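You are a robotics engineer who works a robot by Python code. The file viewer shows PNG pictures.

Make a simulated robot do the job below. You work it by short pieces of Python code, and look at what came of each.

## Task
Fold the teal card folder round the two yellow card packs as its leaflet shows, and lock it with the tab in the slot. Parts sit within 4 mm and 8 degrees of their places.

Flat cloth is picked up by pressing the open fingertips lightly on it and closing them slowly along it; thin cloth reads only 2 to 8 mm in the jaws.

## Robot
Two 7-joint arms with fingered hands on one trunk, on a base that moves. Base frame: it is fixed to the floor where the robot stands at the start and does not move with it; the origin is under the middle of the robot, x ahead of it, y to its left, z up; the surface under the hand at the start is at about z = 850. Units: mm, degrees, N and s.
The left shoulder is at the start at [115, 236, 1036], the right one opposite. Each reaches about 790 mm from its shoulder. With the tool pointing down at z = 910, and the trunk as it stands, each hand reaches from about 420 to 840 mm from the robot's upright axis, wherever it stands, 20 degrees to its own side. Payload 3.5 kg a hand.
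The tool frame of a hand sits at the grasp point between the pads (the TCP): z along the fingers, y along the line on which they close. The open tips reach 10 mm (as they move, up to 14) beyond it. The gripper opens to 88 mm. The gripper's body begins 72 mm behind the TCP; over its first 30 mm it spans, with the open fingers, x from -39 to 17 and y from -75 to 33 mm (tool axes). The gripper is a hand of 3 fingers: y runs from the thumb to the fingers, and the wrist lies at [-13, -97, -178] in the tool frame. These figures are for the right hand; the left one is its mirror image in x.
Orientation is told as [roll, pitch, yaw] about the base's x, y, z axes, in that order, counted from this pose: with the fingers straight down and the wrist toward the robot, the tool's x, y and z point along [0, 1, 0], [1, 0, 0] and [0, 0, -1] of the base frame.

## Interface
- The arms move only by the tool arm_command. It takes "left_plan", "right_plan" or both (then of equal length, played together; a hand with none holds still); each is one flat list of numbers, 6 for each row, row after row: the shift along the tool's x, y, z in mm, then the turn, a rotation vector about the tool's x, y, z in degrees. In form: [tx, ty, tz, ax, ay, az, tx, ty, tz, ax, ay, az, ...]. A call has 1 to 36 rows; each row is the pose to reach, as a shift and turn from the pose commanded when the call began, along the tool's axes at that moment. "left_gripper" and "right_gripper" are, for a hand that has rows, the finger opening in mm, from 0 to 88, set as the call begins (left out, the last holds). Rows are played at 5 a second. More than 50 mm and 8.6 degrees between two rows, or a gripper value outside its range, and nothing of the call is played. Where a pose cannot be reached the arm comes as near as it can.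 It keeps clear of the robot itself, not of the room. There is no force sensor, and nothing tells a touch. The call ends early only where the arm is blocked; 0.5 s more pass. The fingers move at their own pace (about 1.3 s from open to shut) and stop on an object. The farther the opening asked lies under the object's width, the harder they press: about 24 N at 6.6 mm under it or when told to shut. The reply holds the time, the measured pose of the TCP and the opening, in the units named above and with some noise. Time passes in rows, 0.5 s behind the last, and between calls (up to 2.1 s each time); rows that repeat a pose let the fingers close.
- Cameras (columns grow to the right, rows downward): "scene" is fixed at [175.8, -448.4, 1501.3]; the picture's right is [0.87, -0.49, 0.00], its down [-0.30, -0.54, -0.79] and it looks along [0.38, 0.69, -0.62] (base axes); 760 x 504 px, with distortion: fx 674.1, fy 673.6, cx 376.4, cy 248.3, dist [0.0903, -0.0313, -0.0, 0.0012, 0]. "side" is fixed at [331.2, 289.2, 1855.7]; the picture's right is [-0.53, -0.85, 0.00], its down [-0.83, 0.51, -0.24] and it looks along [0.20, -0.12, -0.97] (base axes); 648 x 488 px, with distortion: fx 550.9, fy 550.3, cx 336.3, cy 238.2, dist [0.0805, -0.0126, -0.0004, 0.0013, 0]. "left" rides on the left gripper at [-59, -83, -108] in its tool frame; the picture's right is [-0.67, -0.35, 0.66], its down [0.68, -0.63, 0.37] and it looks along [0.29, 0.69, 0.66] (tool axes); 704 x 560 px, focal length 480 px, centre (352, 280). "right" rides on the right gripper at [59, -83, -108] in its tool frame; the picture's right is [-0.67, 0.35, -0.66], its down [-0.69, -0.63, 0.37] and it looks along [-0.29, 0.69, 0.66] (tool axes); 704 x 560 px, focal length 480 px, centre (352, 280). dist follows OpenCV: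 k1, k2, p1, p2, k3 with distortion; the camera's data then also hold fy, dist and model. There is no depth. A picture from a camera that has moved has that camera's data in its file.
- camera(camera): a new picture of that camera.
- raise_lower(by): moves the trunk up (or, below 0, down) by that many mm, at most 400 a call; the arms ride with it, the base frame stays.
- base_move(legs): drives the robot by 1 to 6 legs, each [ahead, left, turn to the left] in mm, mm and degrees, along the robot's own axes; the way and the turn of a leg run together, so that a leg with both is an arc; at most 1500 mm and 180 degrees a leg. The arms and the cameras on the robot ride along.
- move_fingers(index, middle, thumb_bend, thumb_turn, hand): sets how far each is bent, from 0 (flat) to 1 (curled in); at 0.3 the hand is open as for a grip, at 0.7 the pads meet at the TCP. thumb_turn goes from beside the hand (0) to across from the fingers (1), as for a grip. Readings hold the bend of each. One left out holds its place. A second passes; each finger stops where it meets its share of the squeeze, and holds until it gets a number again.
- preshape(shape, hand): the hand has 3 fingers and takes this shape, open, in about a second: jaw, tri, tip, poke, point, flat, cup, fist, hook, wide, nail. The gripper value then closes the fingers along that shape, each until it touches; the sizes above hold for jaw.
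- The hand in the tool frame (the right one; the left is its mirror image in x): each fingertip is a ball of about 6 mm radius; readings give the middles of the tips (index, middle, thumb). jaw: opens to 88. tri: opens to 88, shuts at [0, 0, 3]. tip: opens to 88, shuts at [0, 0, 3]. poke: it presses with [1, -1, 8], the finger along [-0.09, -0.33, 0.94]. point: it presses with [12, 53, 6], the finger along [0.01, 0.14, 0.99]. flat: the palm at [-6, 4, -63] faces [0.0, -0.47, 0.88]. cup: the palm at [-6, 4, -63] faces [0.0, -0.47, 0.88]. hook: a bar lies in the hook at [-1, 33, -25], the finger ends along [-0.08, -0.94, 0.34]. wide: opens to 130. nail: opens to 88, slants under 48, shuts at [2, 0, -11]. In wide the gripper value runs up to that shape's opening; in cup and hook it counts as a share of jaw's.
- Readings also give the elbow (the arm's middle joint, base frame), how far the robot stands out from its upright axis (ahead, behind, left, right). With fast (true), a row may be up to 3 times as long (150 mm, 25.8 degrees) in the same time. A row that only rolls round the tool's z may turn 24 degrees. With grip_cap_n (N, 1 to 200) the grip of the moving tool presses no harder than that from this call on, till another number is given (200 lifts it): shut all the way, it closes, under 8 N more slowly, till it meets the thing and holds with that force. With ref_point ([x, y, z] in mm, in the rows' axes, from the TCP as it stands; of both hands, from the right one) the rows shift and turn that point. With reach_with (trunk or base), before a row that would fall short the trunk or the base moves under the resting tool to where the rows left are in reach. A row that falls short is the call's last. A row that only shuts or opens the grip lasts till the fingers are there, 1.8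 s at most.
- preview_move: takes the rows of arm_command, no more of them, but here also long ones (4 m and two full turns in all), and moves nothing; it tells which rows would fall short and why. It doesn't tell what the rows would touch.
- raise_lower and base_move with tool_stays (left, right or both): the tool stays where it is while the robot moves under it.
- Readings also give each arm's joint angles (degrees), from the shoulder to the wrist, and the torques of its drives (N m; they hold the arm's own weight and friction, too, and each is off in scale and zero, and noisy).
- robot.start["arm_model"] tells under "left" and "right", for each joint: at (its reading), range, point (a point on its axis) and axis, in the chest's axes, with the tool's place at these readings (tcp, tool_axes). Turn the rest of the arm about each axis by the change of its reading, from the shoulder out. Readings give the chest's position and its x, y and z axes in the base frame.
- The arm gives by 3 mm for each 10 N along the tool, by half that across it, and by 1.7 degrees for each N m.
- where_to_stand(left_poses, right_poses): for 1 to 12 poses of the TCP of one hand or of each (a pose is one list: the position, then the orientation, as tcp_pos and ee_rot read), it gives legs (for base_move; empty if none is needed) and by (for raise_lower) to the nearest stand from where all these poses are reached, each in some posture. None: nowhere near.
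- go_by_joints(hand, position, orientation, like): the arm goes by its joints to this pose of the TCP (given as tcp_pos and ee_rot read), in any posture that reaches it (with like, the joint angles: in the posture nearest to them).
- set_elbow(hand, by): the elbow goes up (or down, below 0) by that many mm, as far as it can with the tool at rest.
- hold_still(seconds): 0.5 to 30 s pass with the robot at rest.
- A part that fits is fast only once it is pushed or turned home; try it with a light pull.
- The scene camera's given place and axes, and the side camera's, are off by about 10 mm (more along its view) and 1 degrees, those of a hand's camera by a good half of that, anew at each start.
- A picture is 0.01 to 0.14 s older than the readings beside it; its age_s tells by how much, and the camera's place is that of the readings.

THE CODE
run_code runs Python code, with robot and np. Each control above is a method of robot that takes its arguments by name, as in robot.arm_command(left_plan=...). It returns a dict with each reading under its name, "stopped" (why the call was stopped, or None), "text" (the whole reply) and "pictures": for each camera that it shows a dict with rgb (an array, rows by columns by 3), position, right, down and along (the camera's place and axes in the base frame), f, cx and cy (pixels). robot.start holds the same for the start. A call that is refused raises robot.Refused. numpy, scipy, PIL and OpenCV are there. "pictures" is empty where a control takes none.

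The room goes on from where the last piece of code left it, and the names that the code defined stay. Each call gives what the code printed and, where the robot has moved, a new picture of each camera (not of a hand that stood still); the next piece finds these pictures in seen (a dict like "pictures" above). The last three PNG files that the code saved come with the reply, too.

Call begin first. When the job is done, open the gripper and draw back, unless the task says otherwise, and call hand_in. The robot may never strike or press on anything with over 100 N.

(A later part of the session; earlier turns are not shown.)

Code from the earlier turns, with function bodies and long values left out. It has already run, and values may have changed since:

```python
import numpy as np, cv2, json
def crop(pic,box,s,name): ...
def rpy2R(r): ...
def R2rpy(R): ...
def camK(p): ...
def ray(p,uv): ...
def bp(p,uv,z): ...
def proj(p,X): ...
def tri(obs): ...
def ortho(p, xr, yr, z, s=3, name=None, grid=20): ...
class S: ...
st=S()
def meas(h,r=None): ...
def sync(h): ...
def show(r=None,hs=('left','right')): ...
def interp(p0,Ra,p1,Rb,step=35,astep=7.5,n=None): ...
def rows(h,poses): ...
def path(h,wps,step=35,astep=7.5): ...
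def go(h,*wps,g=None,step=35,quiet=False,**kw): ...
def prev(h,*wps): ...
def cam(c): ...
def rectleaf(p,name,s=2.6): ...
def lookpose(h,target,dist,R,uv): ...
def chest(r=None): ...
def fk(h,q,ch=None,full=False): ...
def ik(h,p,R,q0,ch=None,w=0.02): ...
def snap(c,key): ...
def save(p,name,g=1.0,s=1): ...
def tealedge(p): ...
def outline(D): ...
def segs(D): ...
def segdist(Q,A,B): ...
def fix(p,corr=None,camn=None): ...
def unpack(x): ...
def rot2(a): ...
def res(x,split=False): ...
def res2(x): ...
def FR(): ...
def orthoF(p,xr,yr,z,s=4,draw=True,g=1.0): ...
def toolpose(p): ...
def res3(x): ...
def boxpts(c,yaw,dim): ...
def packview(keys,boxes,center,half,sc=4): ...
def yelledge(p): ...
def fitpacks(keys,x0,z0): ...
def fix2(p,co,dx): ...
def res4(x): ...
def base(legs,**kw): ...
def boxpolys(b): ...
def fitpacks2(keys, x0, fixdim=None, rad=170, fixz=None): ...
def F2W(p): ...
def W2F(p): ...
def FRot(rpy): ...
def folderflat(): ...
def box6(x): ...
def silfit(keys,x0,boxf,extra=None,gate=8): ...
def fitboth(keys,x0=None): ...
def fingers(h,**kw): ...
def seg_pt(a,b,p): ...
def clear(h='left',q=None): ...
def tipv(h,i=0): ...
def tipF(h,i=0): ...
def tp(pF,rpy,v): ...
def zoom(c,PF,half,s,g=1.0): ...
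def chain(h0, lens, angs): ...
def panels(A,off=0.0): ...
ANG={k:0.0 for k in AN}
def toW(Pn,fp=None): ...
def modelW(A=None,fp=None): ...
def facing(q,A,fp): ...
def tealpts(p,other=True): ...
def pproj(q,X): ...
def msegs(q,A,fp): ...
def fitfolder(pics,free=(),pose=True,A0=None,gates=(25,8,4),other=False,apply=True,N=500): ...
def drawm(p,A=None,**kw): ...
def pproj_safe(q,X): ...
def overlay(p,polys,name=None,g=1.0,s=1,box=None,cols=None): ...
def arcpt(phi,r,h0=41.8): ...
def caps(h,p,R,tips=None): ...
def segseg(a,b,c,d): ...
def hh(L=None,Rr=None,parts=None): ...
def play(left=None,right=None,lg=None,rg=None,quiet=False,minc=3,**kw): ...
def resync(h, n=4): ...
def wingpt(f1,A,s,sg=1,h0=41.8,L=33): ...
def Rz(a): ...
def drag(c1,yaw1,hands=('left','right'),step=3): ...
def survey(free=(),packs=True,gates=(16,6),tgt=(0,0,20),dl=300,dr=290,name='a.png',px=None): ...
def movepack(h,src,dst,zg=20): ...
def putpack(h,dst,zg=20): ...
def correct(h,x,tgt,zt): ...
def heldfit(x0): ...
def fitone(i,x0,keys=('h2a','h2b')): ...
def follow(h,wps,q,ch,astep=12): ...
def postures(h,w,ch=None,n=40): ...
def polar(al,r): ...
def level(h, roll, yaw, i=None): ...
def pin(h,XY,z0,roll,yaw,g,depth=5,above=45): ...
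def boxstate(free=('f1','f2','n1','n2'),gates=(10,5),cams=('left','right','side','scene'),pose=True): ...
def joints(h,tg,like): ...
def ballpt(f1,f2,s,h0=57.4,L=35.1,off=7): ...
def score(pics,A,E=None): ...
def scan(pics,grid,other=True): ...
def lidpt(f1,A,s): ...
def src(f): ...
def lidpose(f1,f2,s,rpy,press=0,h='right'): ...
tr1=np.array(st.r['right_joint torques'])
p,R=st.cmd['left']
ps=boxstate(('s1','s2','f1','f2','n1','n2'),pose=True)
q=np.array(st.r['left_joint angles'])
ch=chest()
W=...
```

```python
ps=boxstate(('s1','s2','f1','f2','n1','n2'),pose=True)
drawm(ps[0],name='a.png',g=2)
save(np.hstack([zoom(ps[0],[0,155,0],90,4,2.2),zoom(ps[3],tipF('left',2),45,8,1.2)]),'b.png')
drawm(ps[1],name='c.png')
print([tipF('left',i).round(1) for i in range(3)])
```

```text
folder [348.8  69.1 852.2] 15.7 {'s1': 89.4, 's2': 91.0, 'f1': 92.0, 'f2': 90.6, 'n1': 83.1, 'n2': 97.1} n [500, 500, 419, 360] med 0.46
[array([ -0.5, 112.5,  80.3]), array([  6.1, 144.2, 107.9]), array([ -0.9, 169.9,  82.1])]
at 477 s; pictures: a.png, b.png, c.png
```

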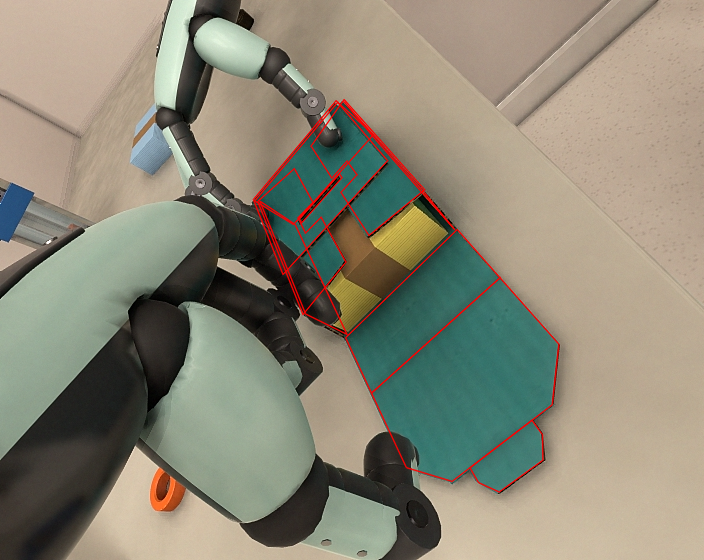

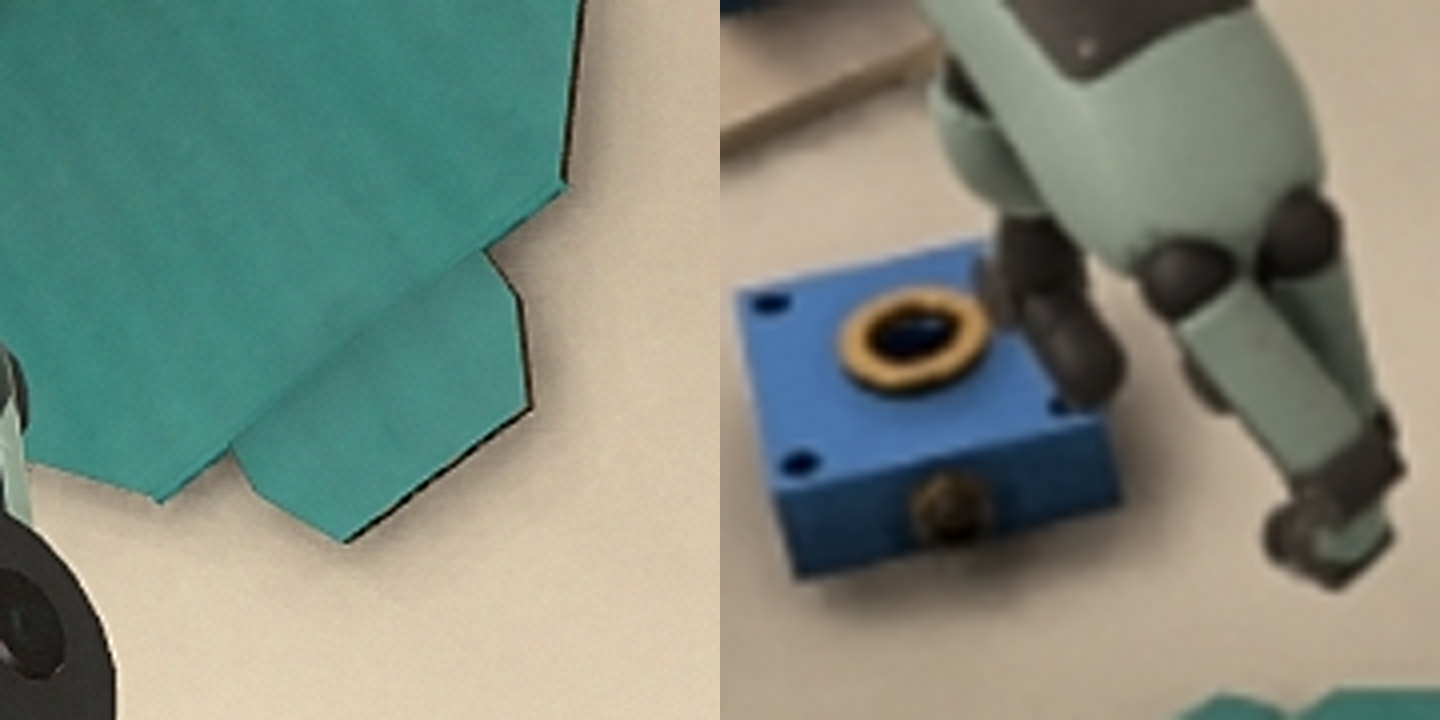

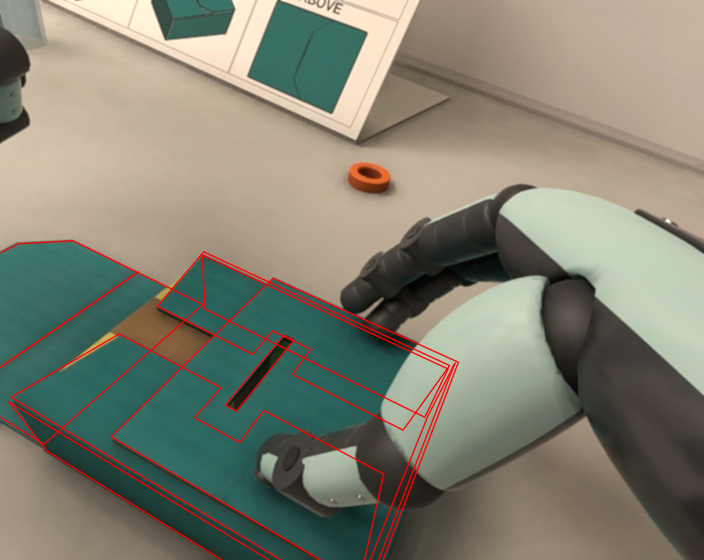

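```python
p=ps[0]
im=np.clip(p['rgb'][380:560,290:470]*3.0,0,255).astype(np.uint8)
im=cv2.resize(im,None,fx=5,fy=5,interpolation=cv2.INTER_CUBIC)
t,R=meas('left');q=fix(p)
def tool2px(v): return proj(q,t+R@np.array(v,float))
for x,col in((0,(255,0,0)),):
    for y in range(-60,-15,5):
        for z in range(-35,5,5):
            u=(tool2px([x,y,z])-[290,380]+0.5)*5
            cv2.circle(im,tuple(int(a) for a in u),4 if (y%10==0 and z%10==0) else 2,col,-1)
            if y%10==0 and z%10==0: cv2.putText(im,'%d,%d'%(y,z),(int(u[0])+4,int(u[1])),0,0.45,(255,255,0),1)
u=(tool2px(tipv('left',2))-[290,380]+0.5)*5;cv2.circle(im,tuple(int(a) for a in u),6,(0,255,0),-1)
save(im,'a.png')
```

```text
at 477 s; pictures: a.png
```

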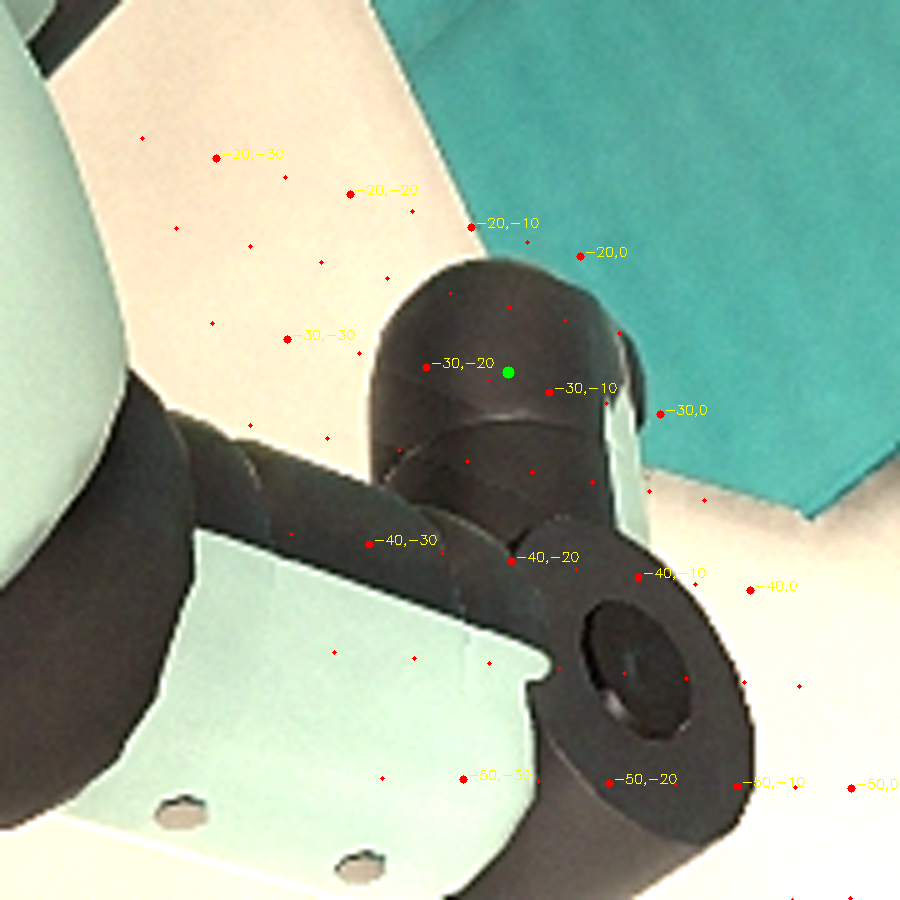

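```python
play(left=[st.cmd['left']]*6,lg=24,quiet=True);print(st.r['left_fingertips'],st.r['left_bend'])
VI,VT=tipv('left',0),tipv('left',2)
def twotip(Yt,zt,zi,X=0,VI=None,VT=None):
    VI=globals()['VI'] if VI is None else VI;VT=globals()['VT'] if VT is None else VT
    best=min((abs((FRot([0,p,-90])@(VI-VT))[2]-(zi-zt)),p) for p in np.arange(-30,40,0.1))
    return tp([X,Yt,zt],[0,best[1],-90],VT),best[1]
w,pt=twotip(178,22,24);print(pt)
go('left',w+(15,),quiet=True);play(left=[st.cmd['left']]*2,quiet=True)
tl0=np.array(st.r['left_joint torques'])
print([tipF('left',i).round(1) for i in range(3)])
for z in (9,6,4,2.3):
    go('left',twotip(178,z,z+1.7)[0]+(4,),quiet=True)
    print(z,[tipF('left',i).round(1) for i in (0,2)],(np.array(st.r['left_joint torques'])-tl0).round(1))
p=snap('left','b');drawm(p,name='a.png',g=2)
```

```text
[[-1.8, 17.5, -10.0], [6.7, -3.0, -40.4], [-1.3, -19.5, -12.0]] [0.7, 0.93, 0.5, 1.0]
-6.199999999999662
[array([ -0.3, 141.4,  24.2]), array([  8.1, 165.1,  52.3]), array([  0.1, 178.4,  22.3])]
9 [array([ -0.5, 141. ,  10.8]), array([ -0.2, 178. ,   9.1])] [-0.3  0.5 -0.2  0.1 -0.1  0.   0. ]
6 [array([  1.9, 141.5,   7.6]), array([  2.2, 178.5,   5.9])] [ 0.   0.2 -0.1  0.1 -0.1  0.   0. ]
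4 [array([ -0.7, 140.2,   5.6]), array([ -0. , 175.9,   3.4])] [-1.4  0.5 -0.7 -0.2 -0.1 -0.2 -0. ]
2.3 [array([ -0.7, 140. ,   5.7]), array([ -0.1, 175.6,   3.5])] [-2.2 -1.  -1.9 -0.1 -0.2 -0.4 -0. ]
at 484 s; pictures: scene, left, side, a.png
```

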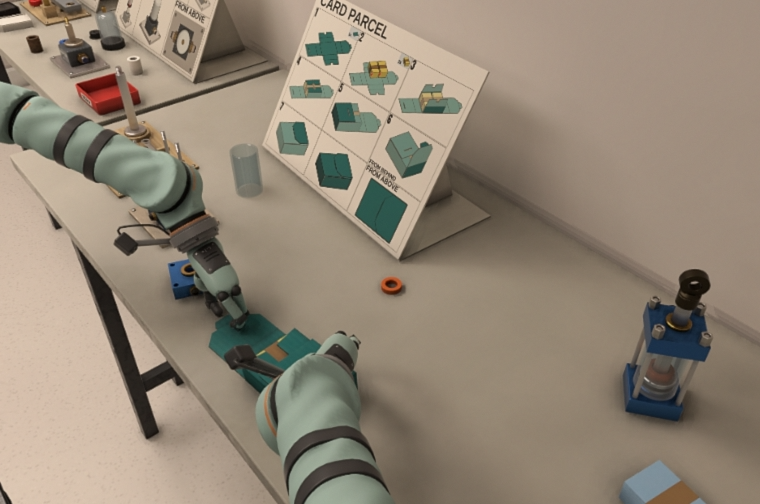

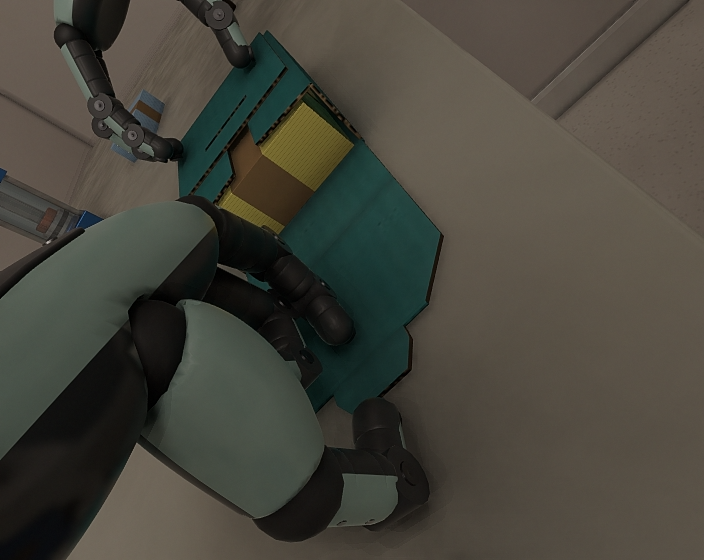

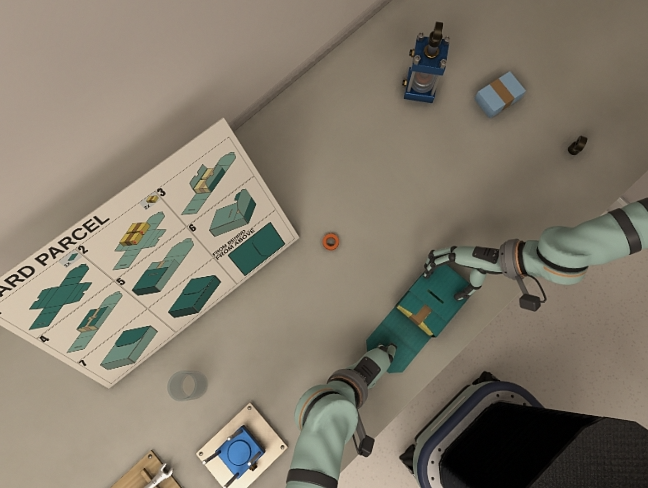

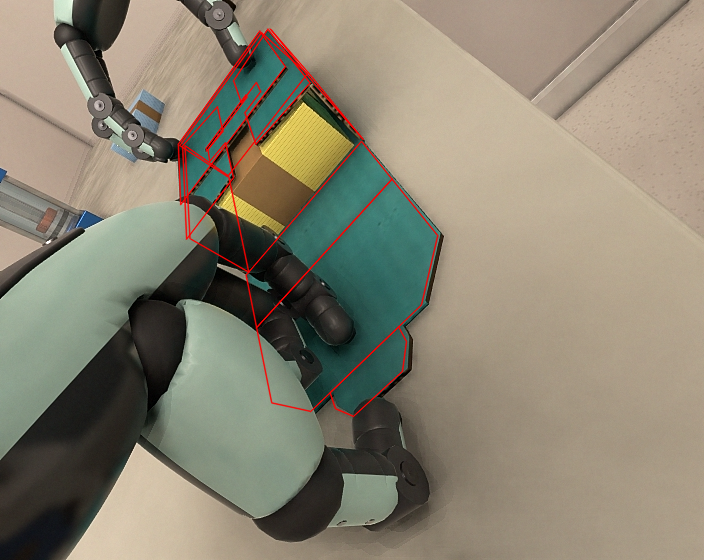

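```python
def rep(h,t0,ii=(0,2)): print([tipF(h,i).round(1).tolist() for i in ii],(np.array(st.r[h+'_joint torques'])-t0).round(1))
ims=[]
for Y,z in ((172,2.3),(168.5,2.3),(165.5,2.5),(165.5,7.5)):
    go('left',twotip(Y,z,3.7)[0]+(1.5,),quiet=True);rep('left',tl0)
    p=snap('left','b%d'%len(ims));ims.append(zoom(p,[-5,160,0],90,4,2.5))
save(np.vstack([np.hstack(ims[:2]),np.hstack(ims[2:])]),'a.png')
drawm(p,name='b.png',g=2)
```

```text
[[1.7, 135.9, 4.8], [-0.0, 172.8, 2.9]] [-1.8 -1.  -1.6  0.3 -0.2 -0.  -0. ]
[[2.0, 132.9, 6.8], [0.3, 170.7, 4.2]] [-1.7 -2.7 -1.4  0.9 -0.   0.4 -0. ]
[[2.4, 131.4, 6.3], [1.4, 169.8, 4.5]] [-1.9 -6.1 -0.6  2.   0.4  0.9 -0. ]
[[2.0, 129.2, 5.6], [2.9, 168.3, 6.0]] [-0.  -4.2 -0.   0.8  0.2  0.7 -0. ]
at 489 s; pictures: scene, left, side, a.png, b.png
```

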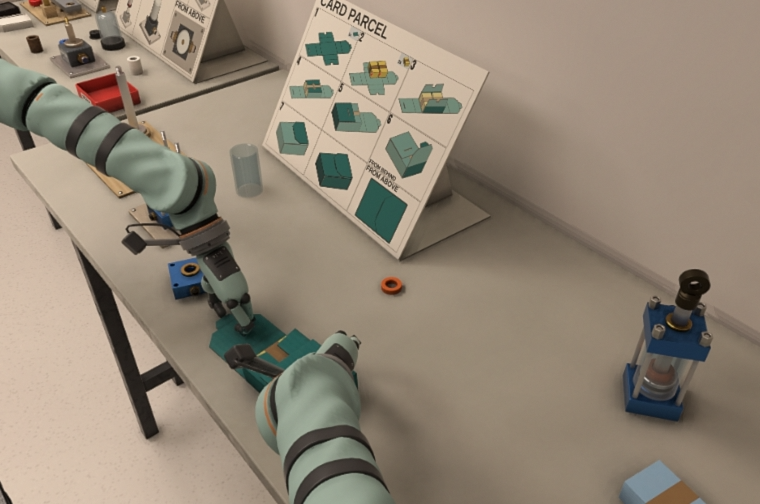

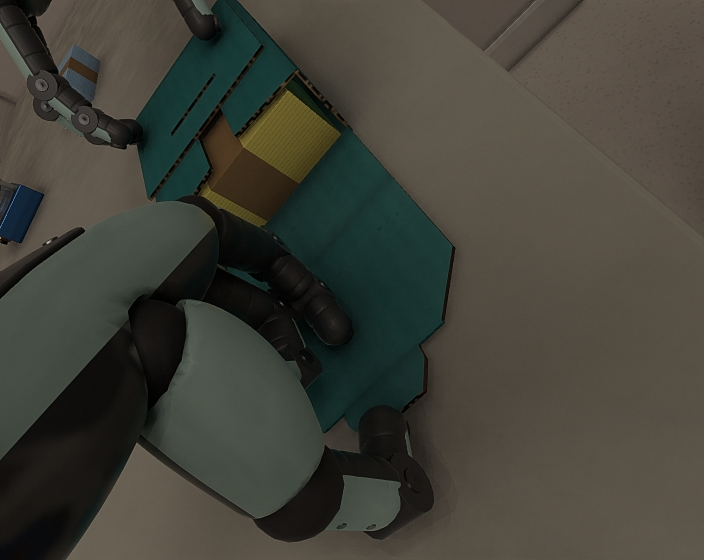

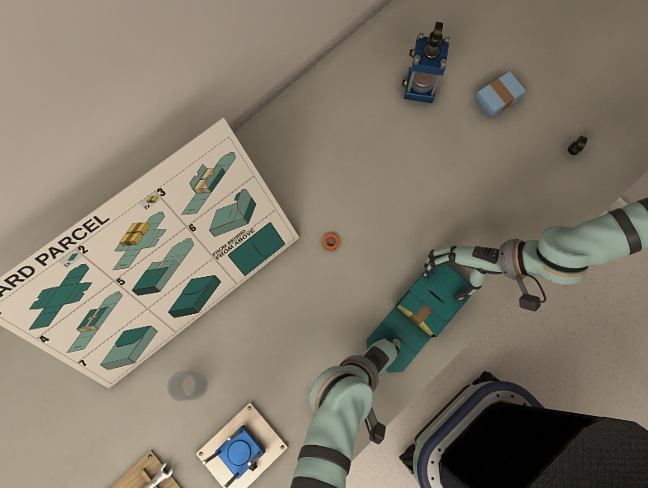

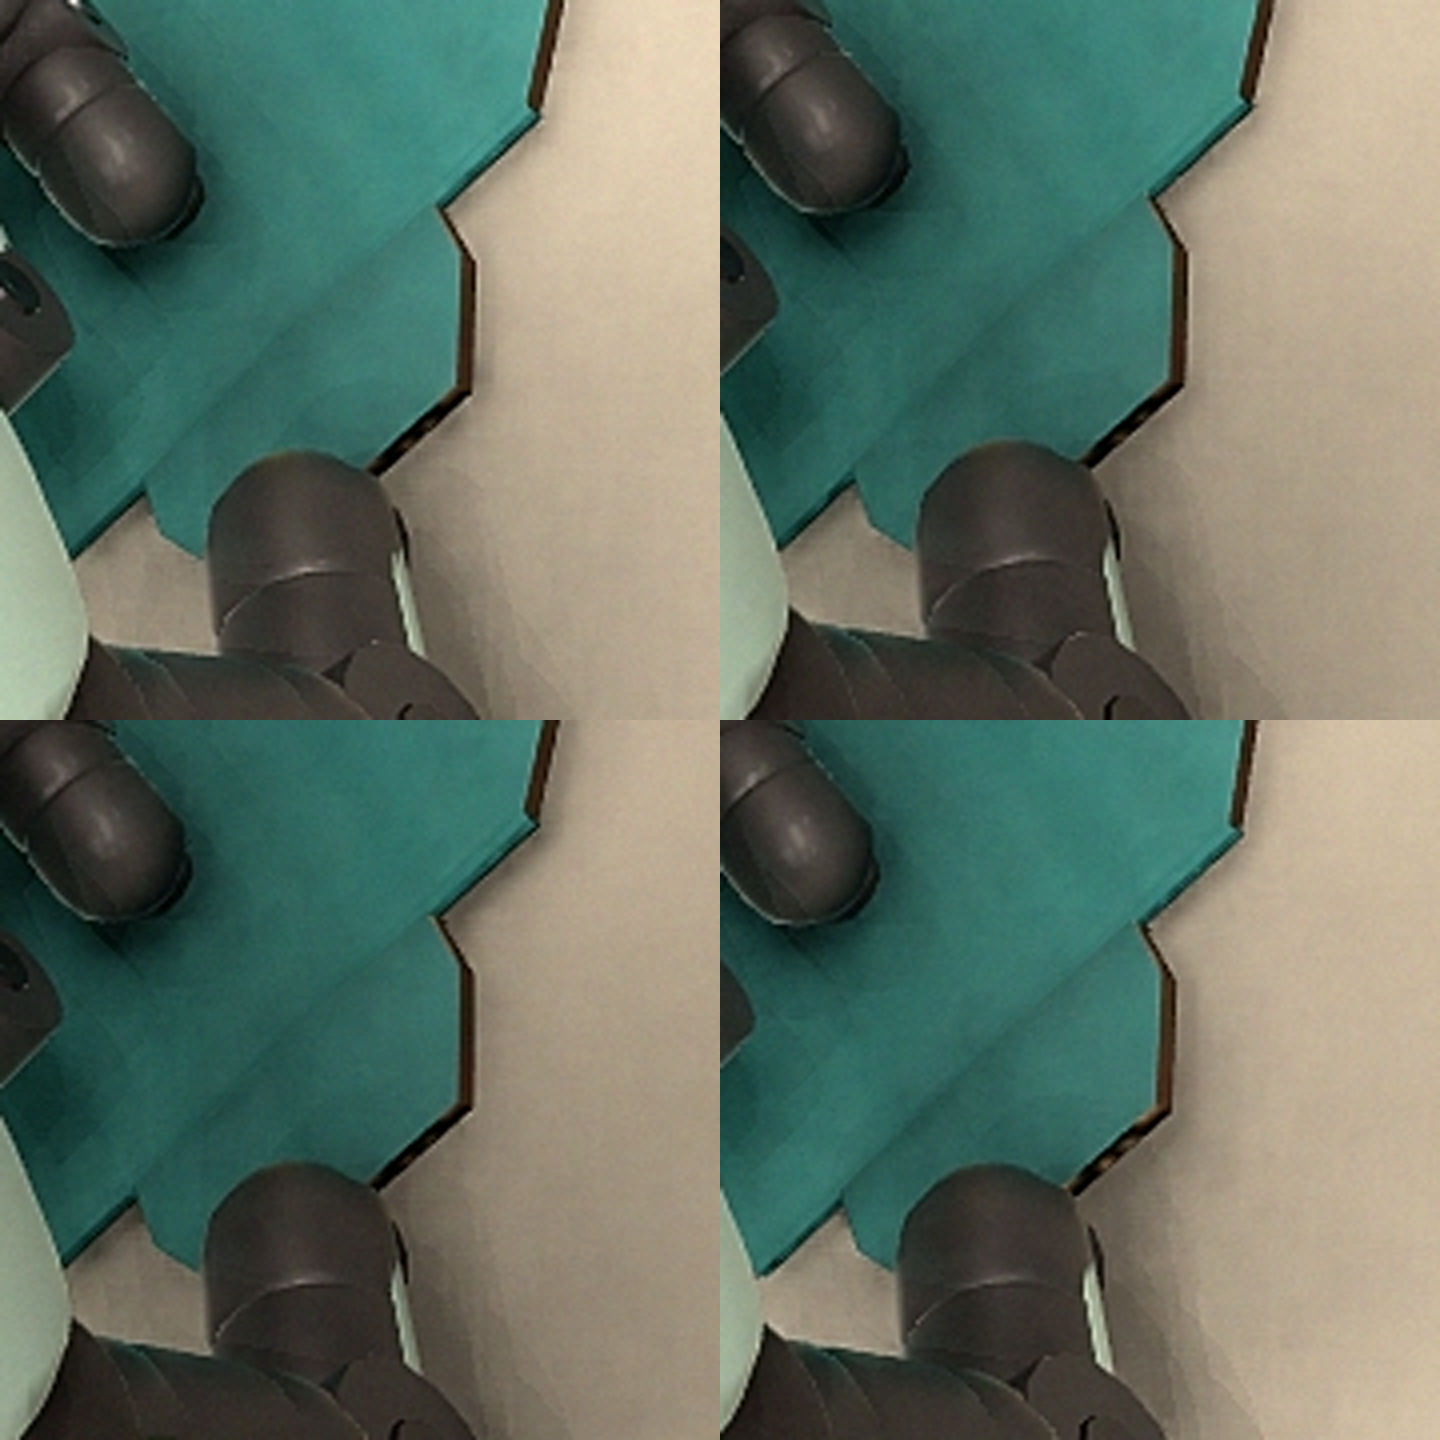

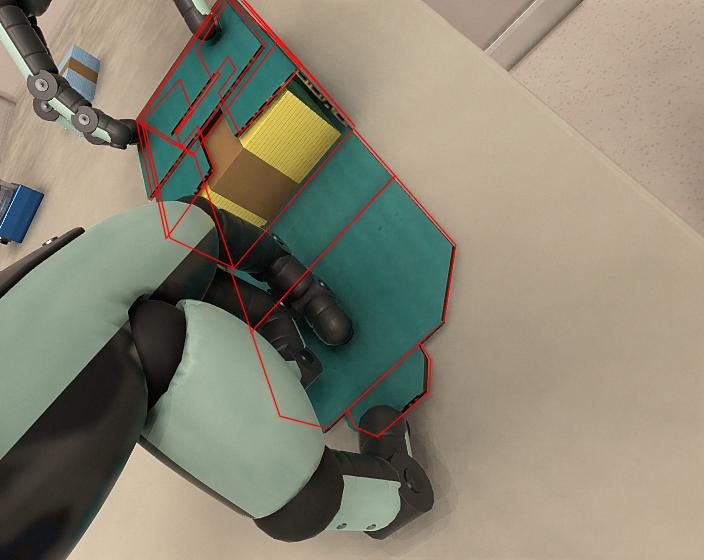

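```python
ims=[]
for Y,z in ((165.2,10.5),(163.2,13.3),(160.5,15.3),(157.5,16)):
    go('left',twotip(Y,z,3.9)[0]+(1.5,),quiet=True);rep('left',tl0)
    p=snap('left','b%d'%len(ims));ims.append(zoom(p,[-5,155,5],90,4,2.5))
save(np.vstack([np.hstack(ims[:2]),np.hstack(ims[2:])]),'a.png')
```

```text
[[1.1, 130.3, 5.6], [1.3, 167.1, 11.5]] [-0.5 -4.3 -0.5  0.   0.2  0.5 -0.1]
[[0.4, 129.5, 5.9], [0.9, 166.0, 14.0]] [-0.1 -4.9 -0.   0.3  0.2  0.9  0.1]
[[1.5, 124.3, 6.3], [1.5, 151.7, 15.8]] [-0.6 -1.7 -1.  -0.4 -0.2  0.   0. ]
[[-0.1, 121.8, 4.8], [0.8, 155.9, 15.0]] [-0.  -1.2 -1.2 -0.4 -0.1  0.   0. ]
at 492 s; pictures: scene, left, side, a.png
```

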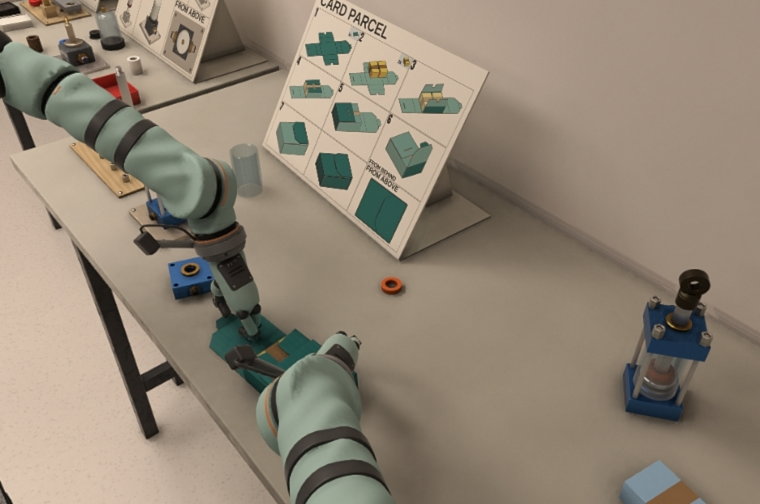

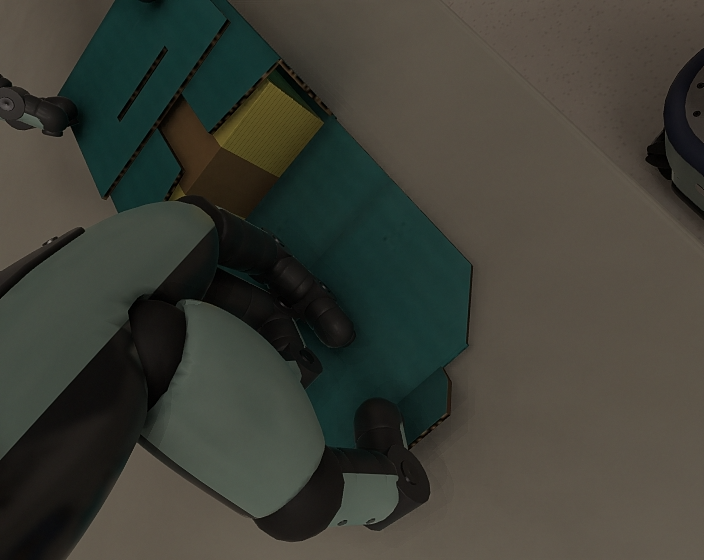

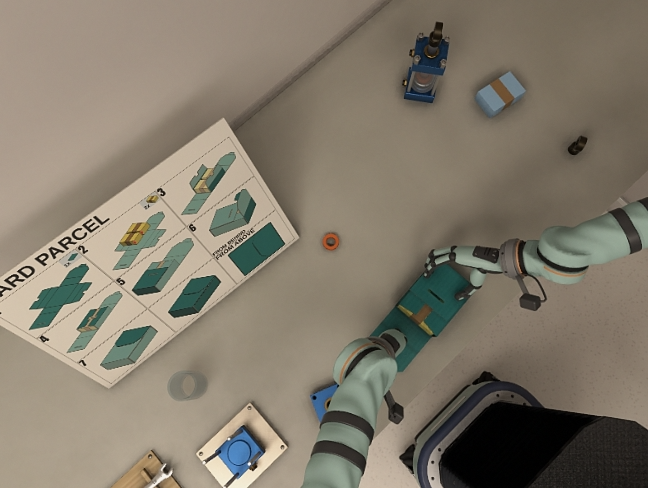

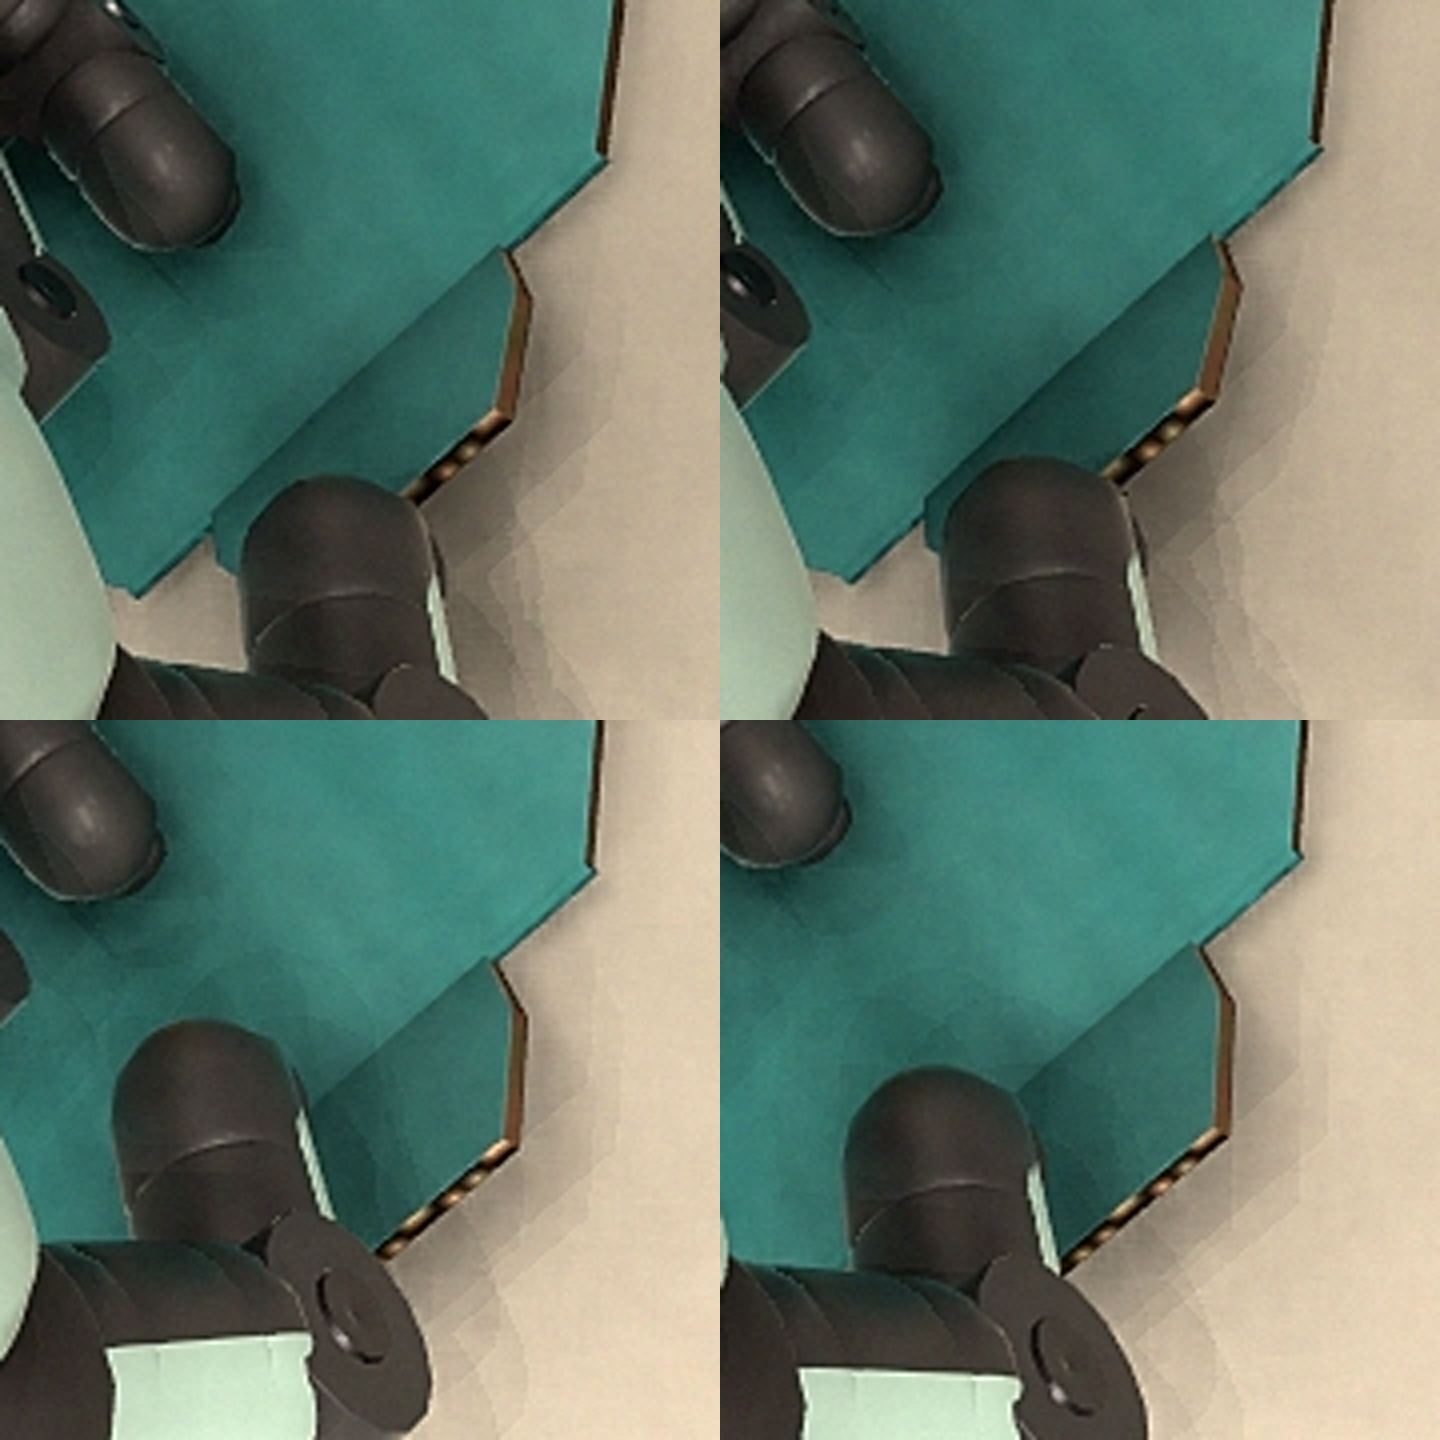

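```python
go('left',twotip(158,24,14)[0]+(4,),twotip(180,22,20)[0]+(8,),quiet=True)
ANG['t3']=22
ps=boxstate(('t3','s1','s2'),pose=True)
drawm(ps[0],name='a.png',g=2)
save(zoom(ps[0],[-5,155,5],90,5,2.5),'b.png')
rep('right',tr1,(0,1,2))
```

```text
folder [349.2  67.1 852.2] 15.9 {'t3': 25.1, 's1': 89.8, 's2': 90.4} n [500, 500, 450, 343] med 0.46
[[35.2, -12.3, 47.3], [35.6, -24.1, 41.6], [-28.1, -20.0, 41.6]] [-0.4  0.6 -2.3  0.1  0.3  0.3 -0.2]
at 494 s; pictures: scene, left, side, a.png, b.png
```

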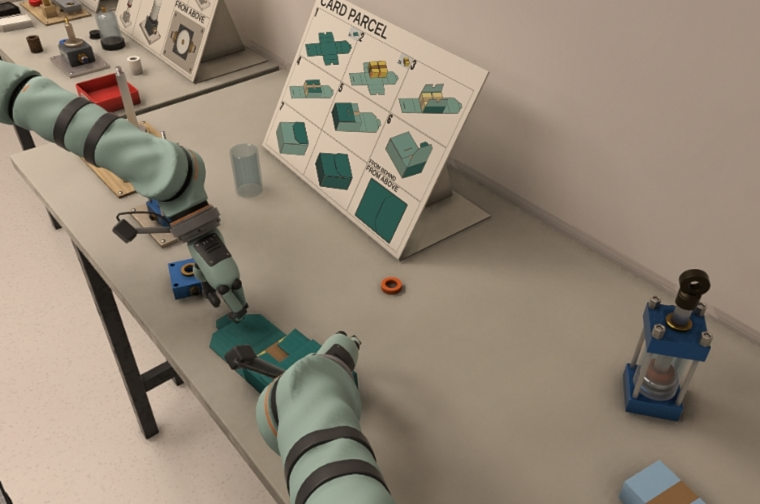

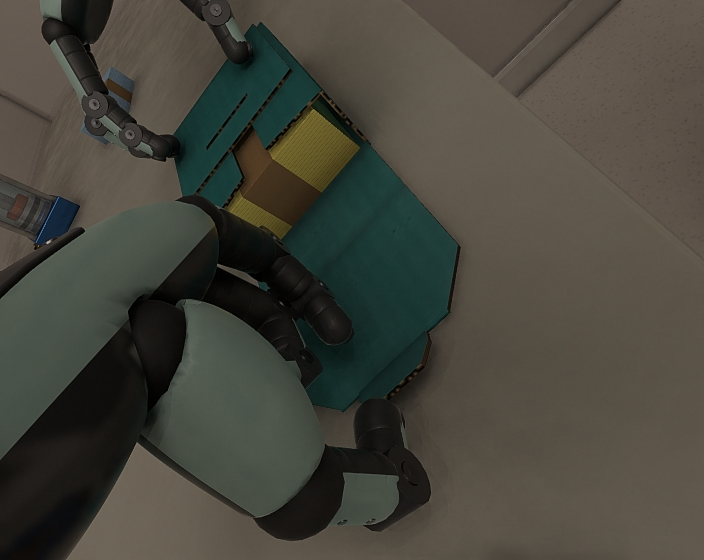

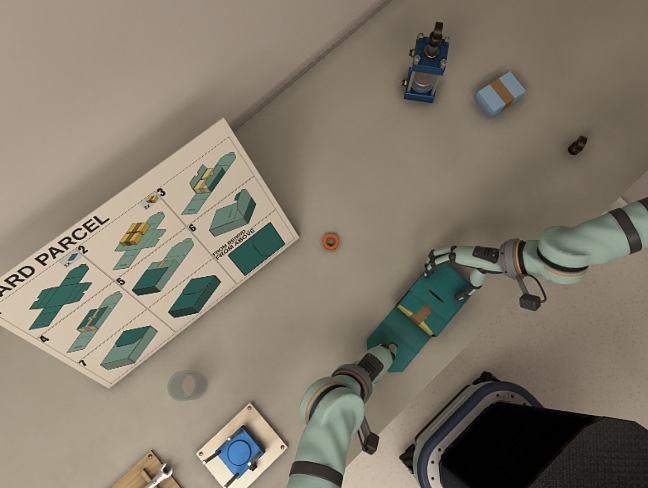

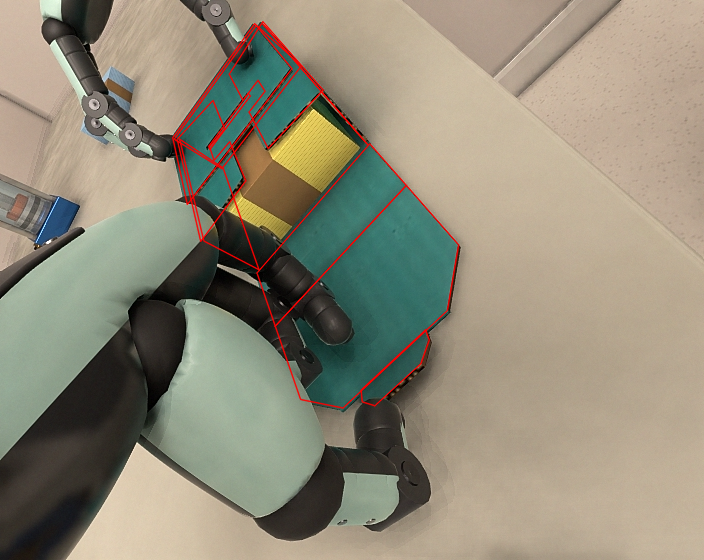

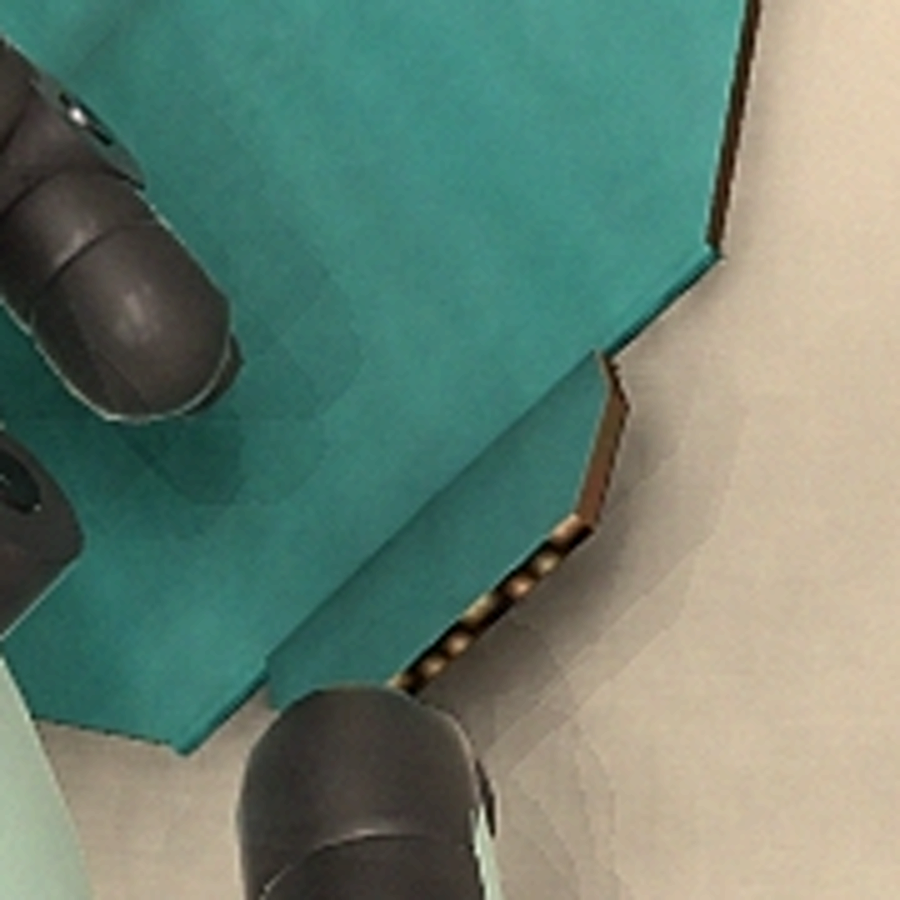

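```python
go('left',twotip(177,9,11)[0]+(5,),twotip(176,3.2,4.2)[0]+(3,),quiet=True);rep('left',tl0)
ims=[]
for pts in ([(170.5,3.5,4.0),(168,7.3,4.0)],[(165.5,9.3,4.0),(163,10,4.2)],[(160.2,9.8,5)],[(156.8,11,7)]):
    go('left',*[twotip(*a)[0]+(1.5,) for a in pts],quiet=True);rep('left',tl0)
    p=snap('left','b%d'%len(ims));ims.append(zoom(p,[-5,155,5],90,4,2.5))
save(np.vstack([np.hstack(ims[:2]),np.hstack(ims[2:])]),'a.png')
```

```text
[[1.3, 137.8, 5.3], [1.7, 175.2, 3.5]] [-0.4 -0.2 -0.8 -0.1 -0.2 -0.1  0. ]
[[0.8, 130.6, 6.8], [1.2, 166.8, 8.0]] [-0.6 -2.4 -0.7  0.4  0.   0.1  0. ]
[[0.7, 126.9, 4.4], [1.6, 162.4, 11.0]] [-0.2 -2.6 -0.8 -0.6 -0.1  0.2  0. ]
[[0.7, 121.2, 6.1], [1.4, 159.5, 9.2]] [-0.4 -2.5 -1.   0.3 -0.1  0.2  0. ]
[[1.6, 119.3, 5.7], [1.3, 159.0, 9.5]] [ 0.9 -1.7 -0.2  0.2  0.1  0.3  0. ]
at 500 s; pictures: scene, left, side, a.png
```

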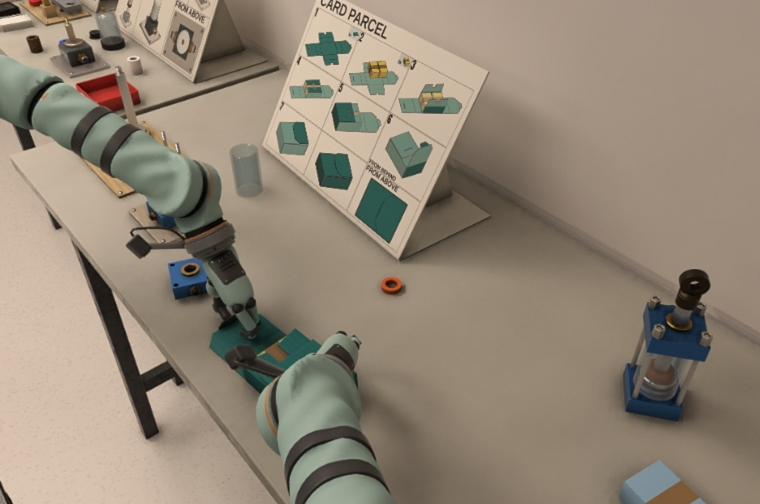

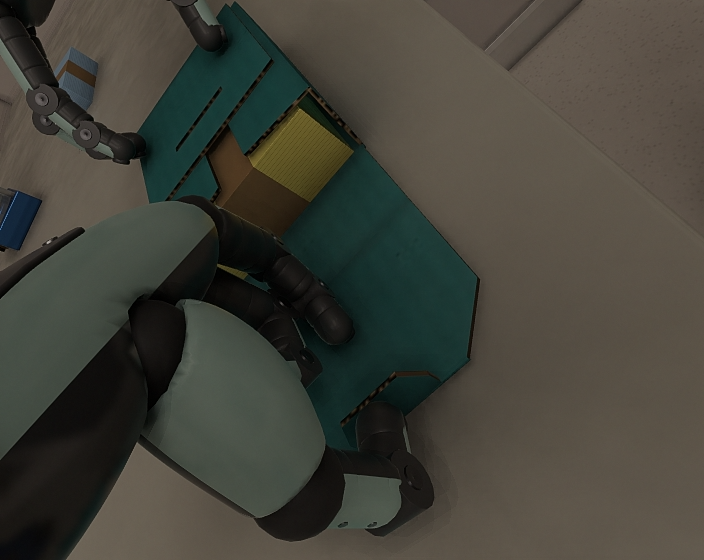

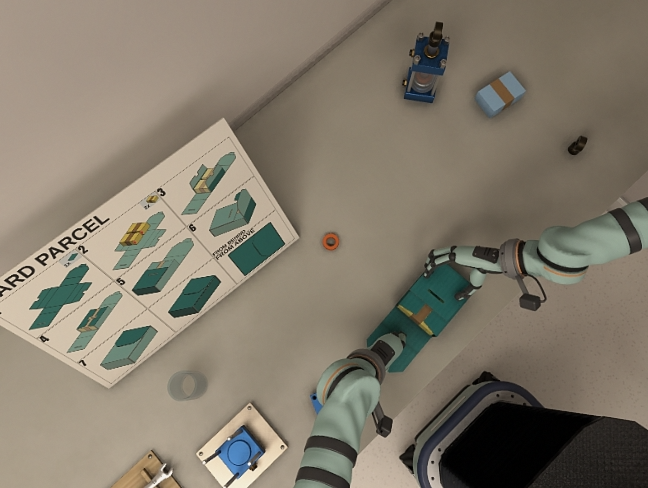

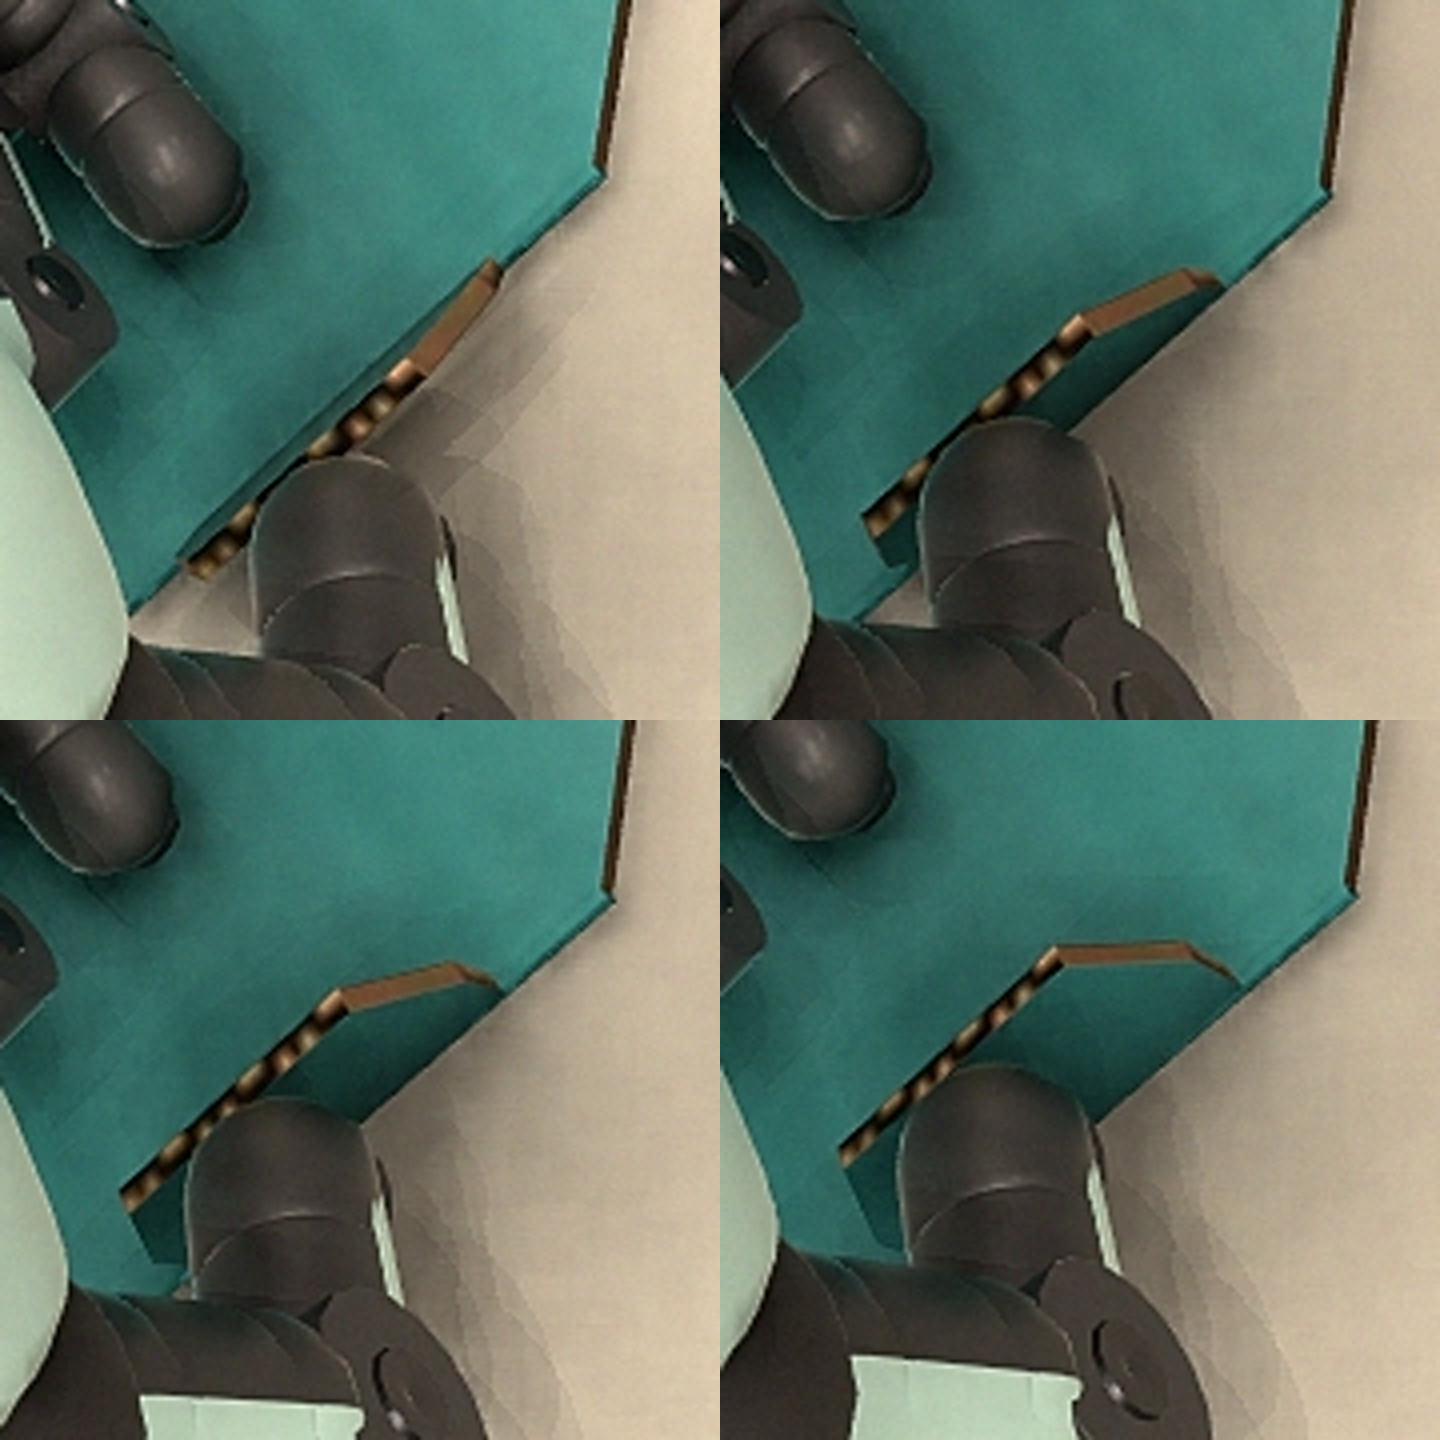

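```python
ANG['t3']=105
ps=boxstate(('t3',),pose=True,gates=(8,4))
a=drawm(ps[0],name='a.png',g=2.2,s=3,box=(280,250,520,490))
go('left',twotip(168,10,8)[0]+(3,),twotip(176,14,16)[0]+(4,),quiet=True)
ANG['t3']=80
ps=boxstate(('t3',),pose=True,gates=(10,5,3))
a=drawm(ps[0],name='b.png',g=2.2,s=3,box=(280,250,520,490))
```

```text
folder [349.2  67.2 852.2] 16.3 {'t3': 106.1} n [500, 500, 446, 310] med 0.36
folder [349.2  66.9 852.2] 16.0 {'t3': 80.4} n [500, 500, 448, 296] med 0.36
at 502 s; pictures: scene, left, side, a.png, b.png
```

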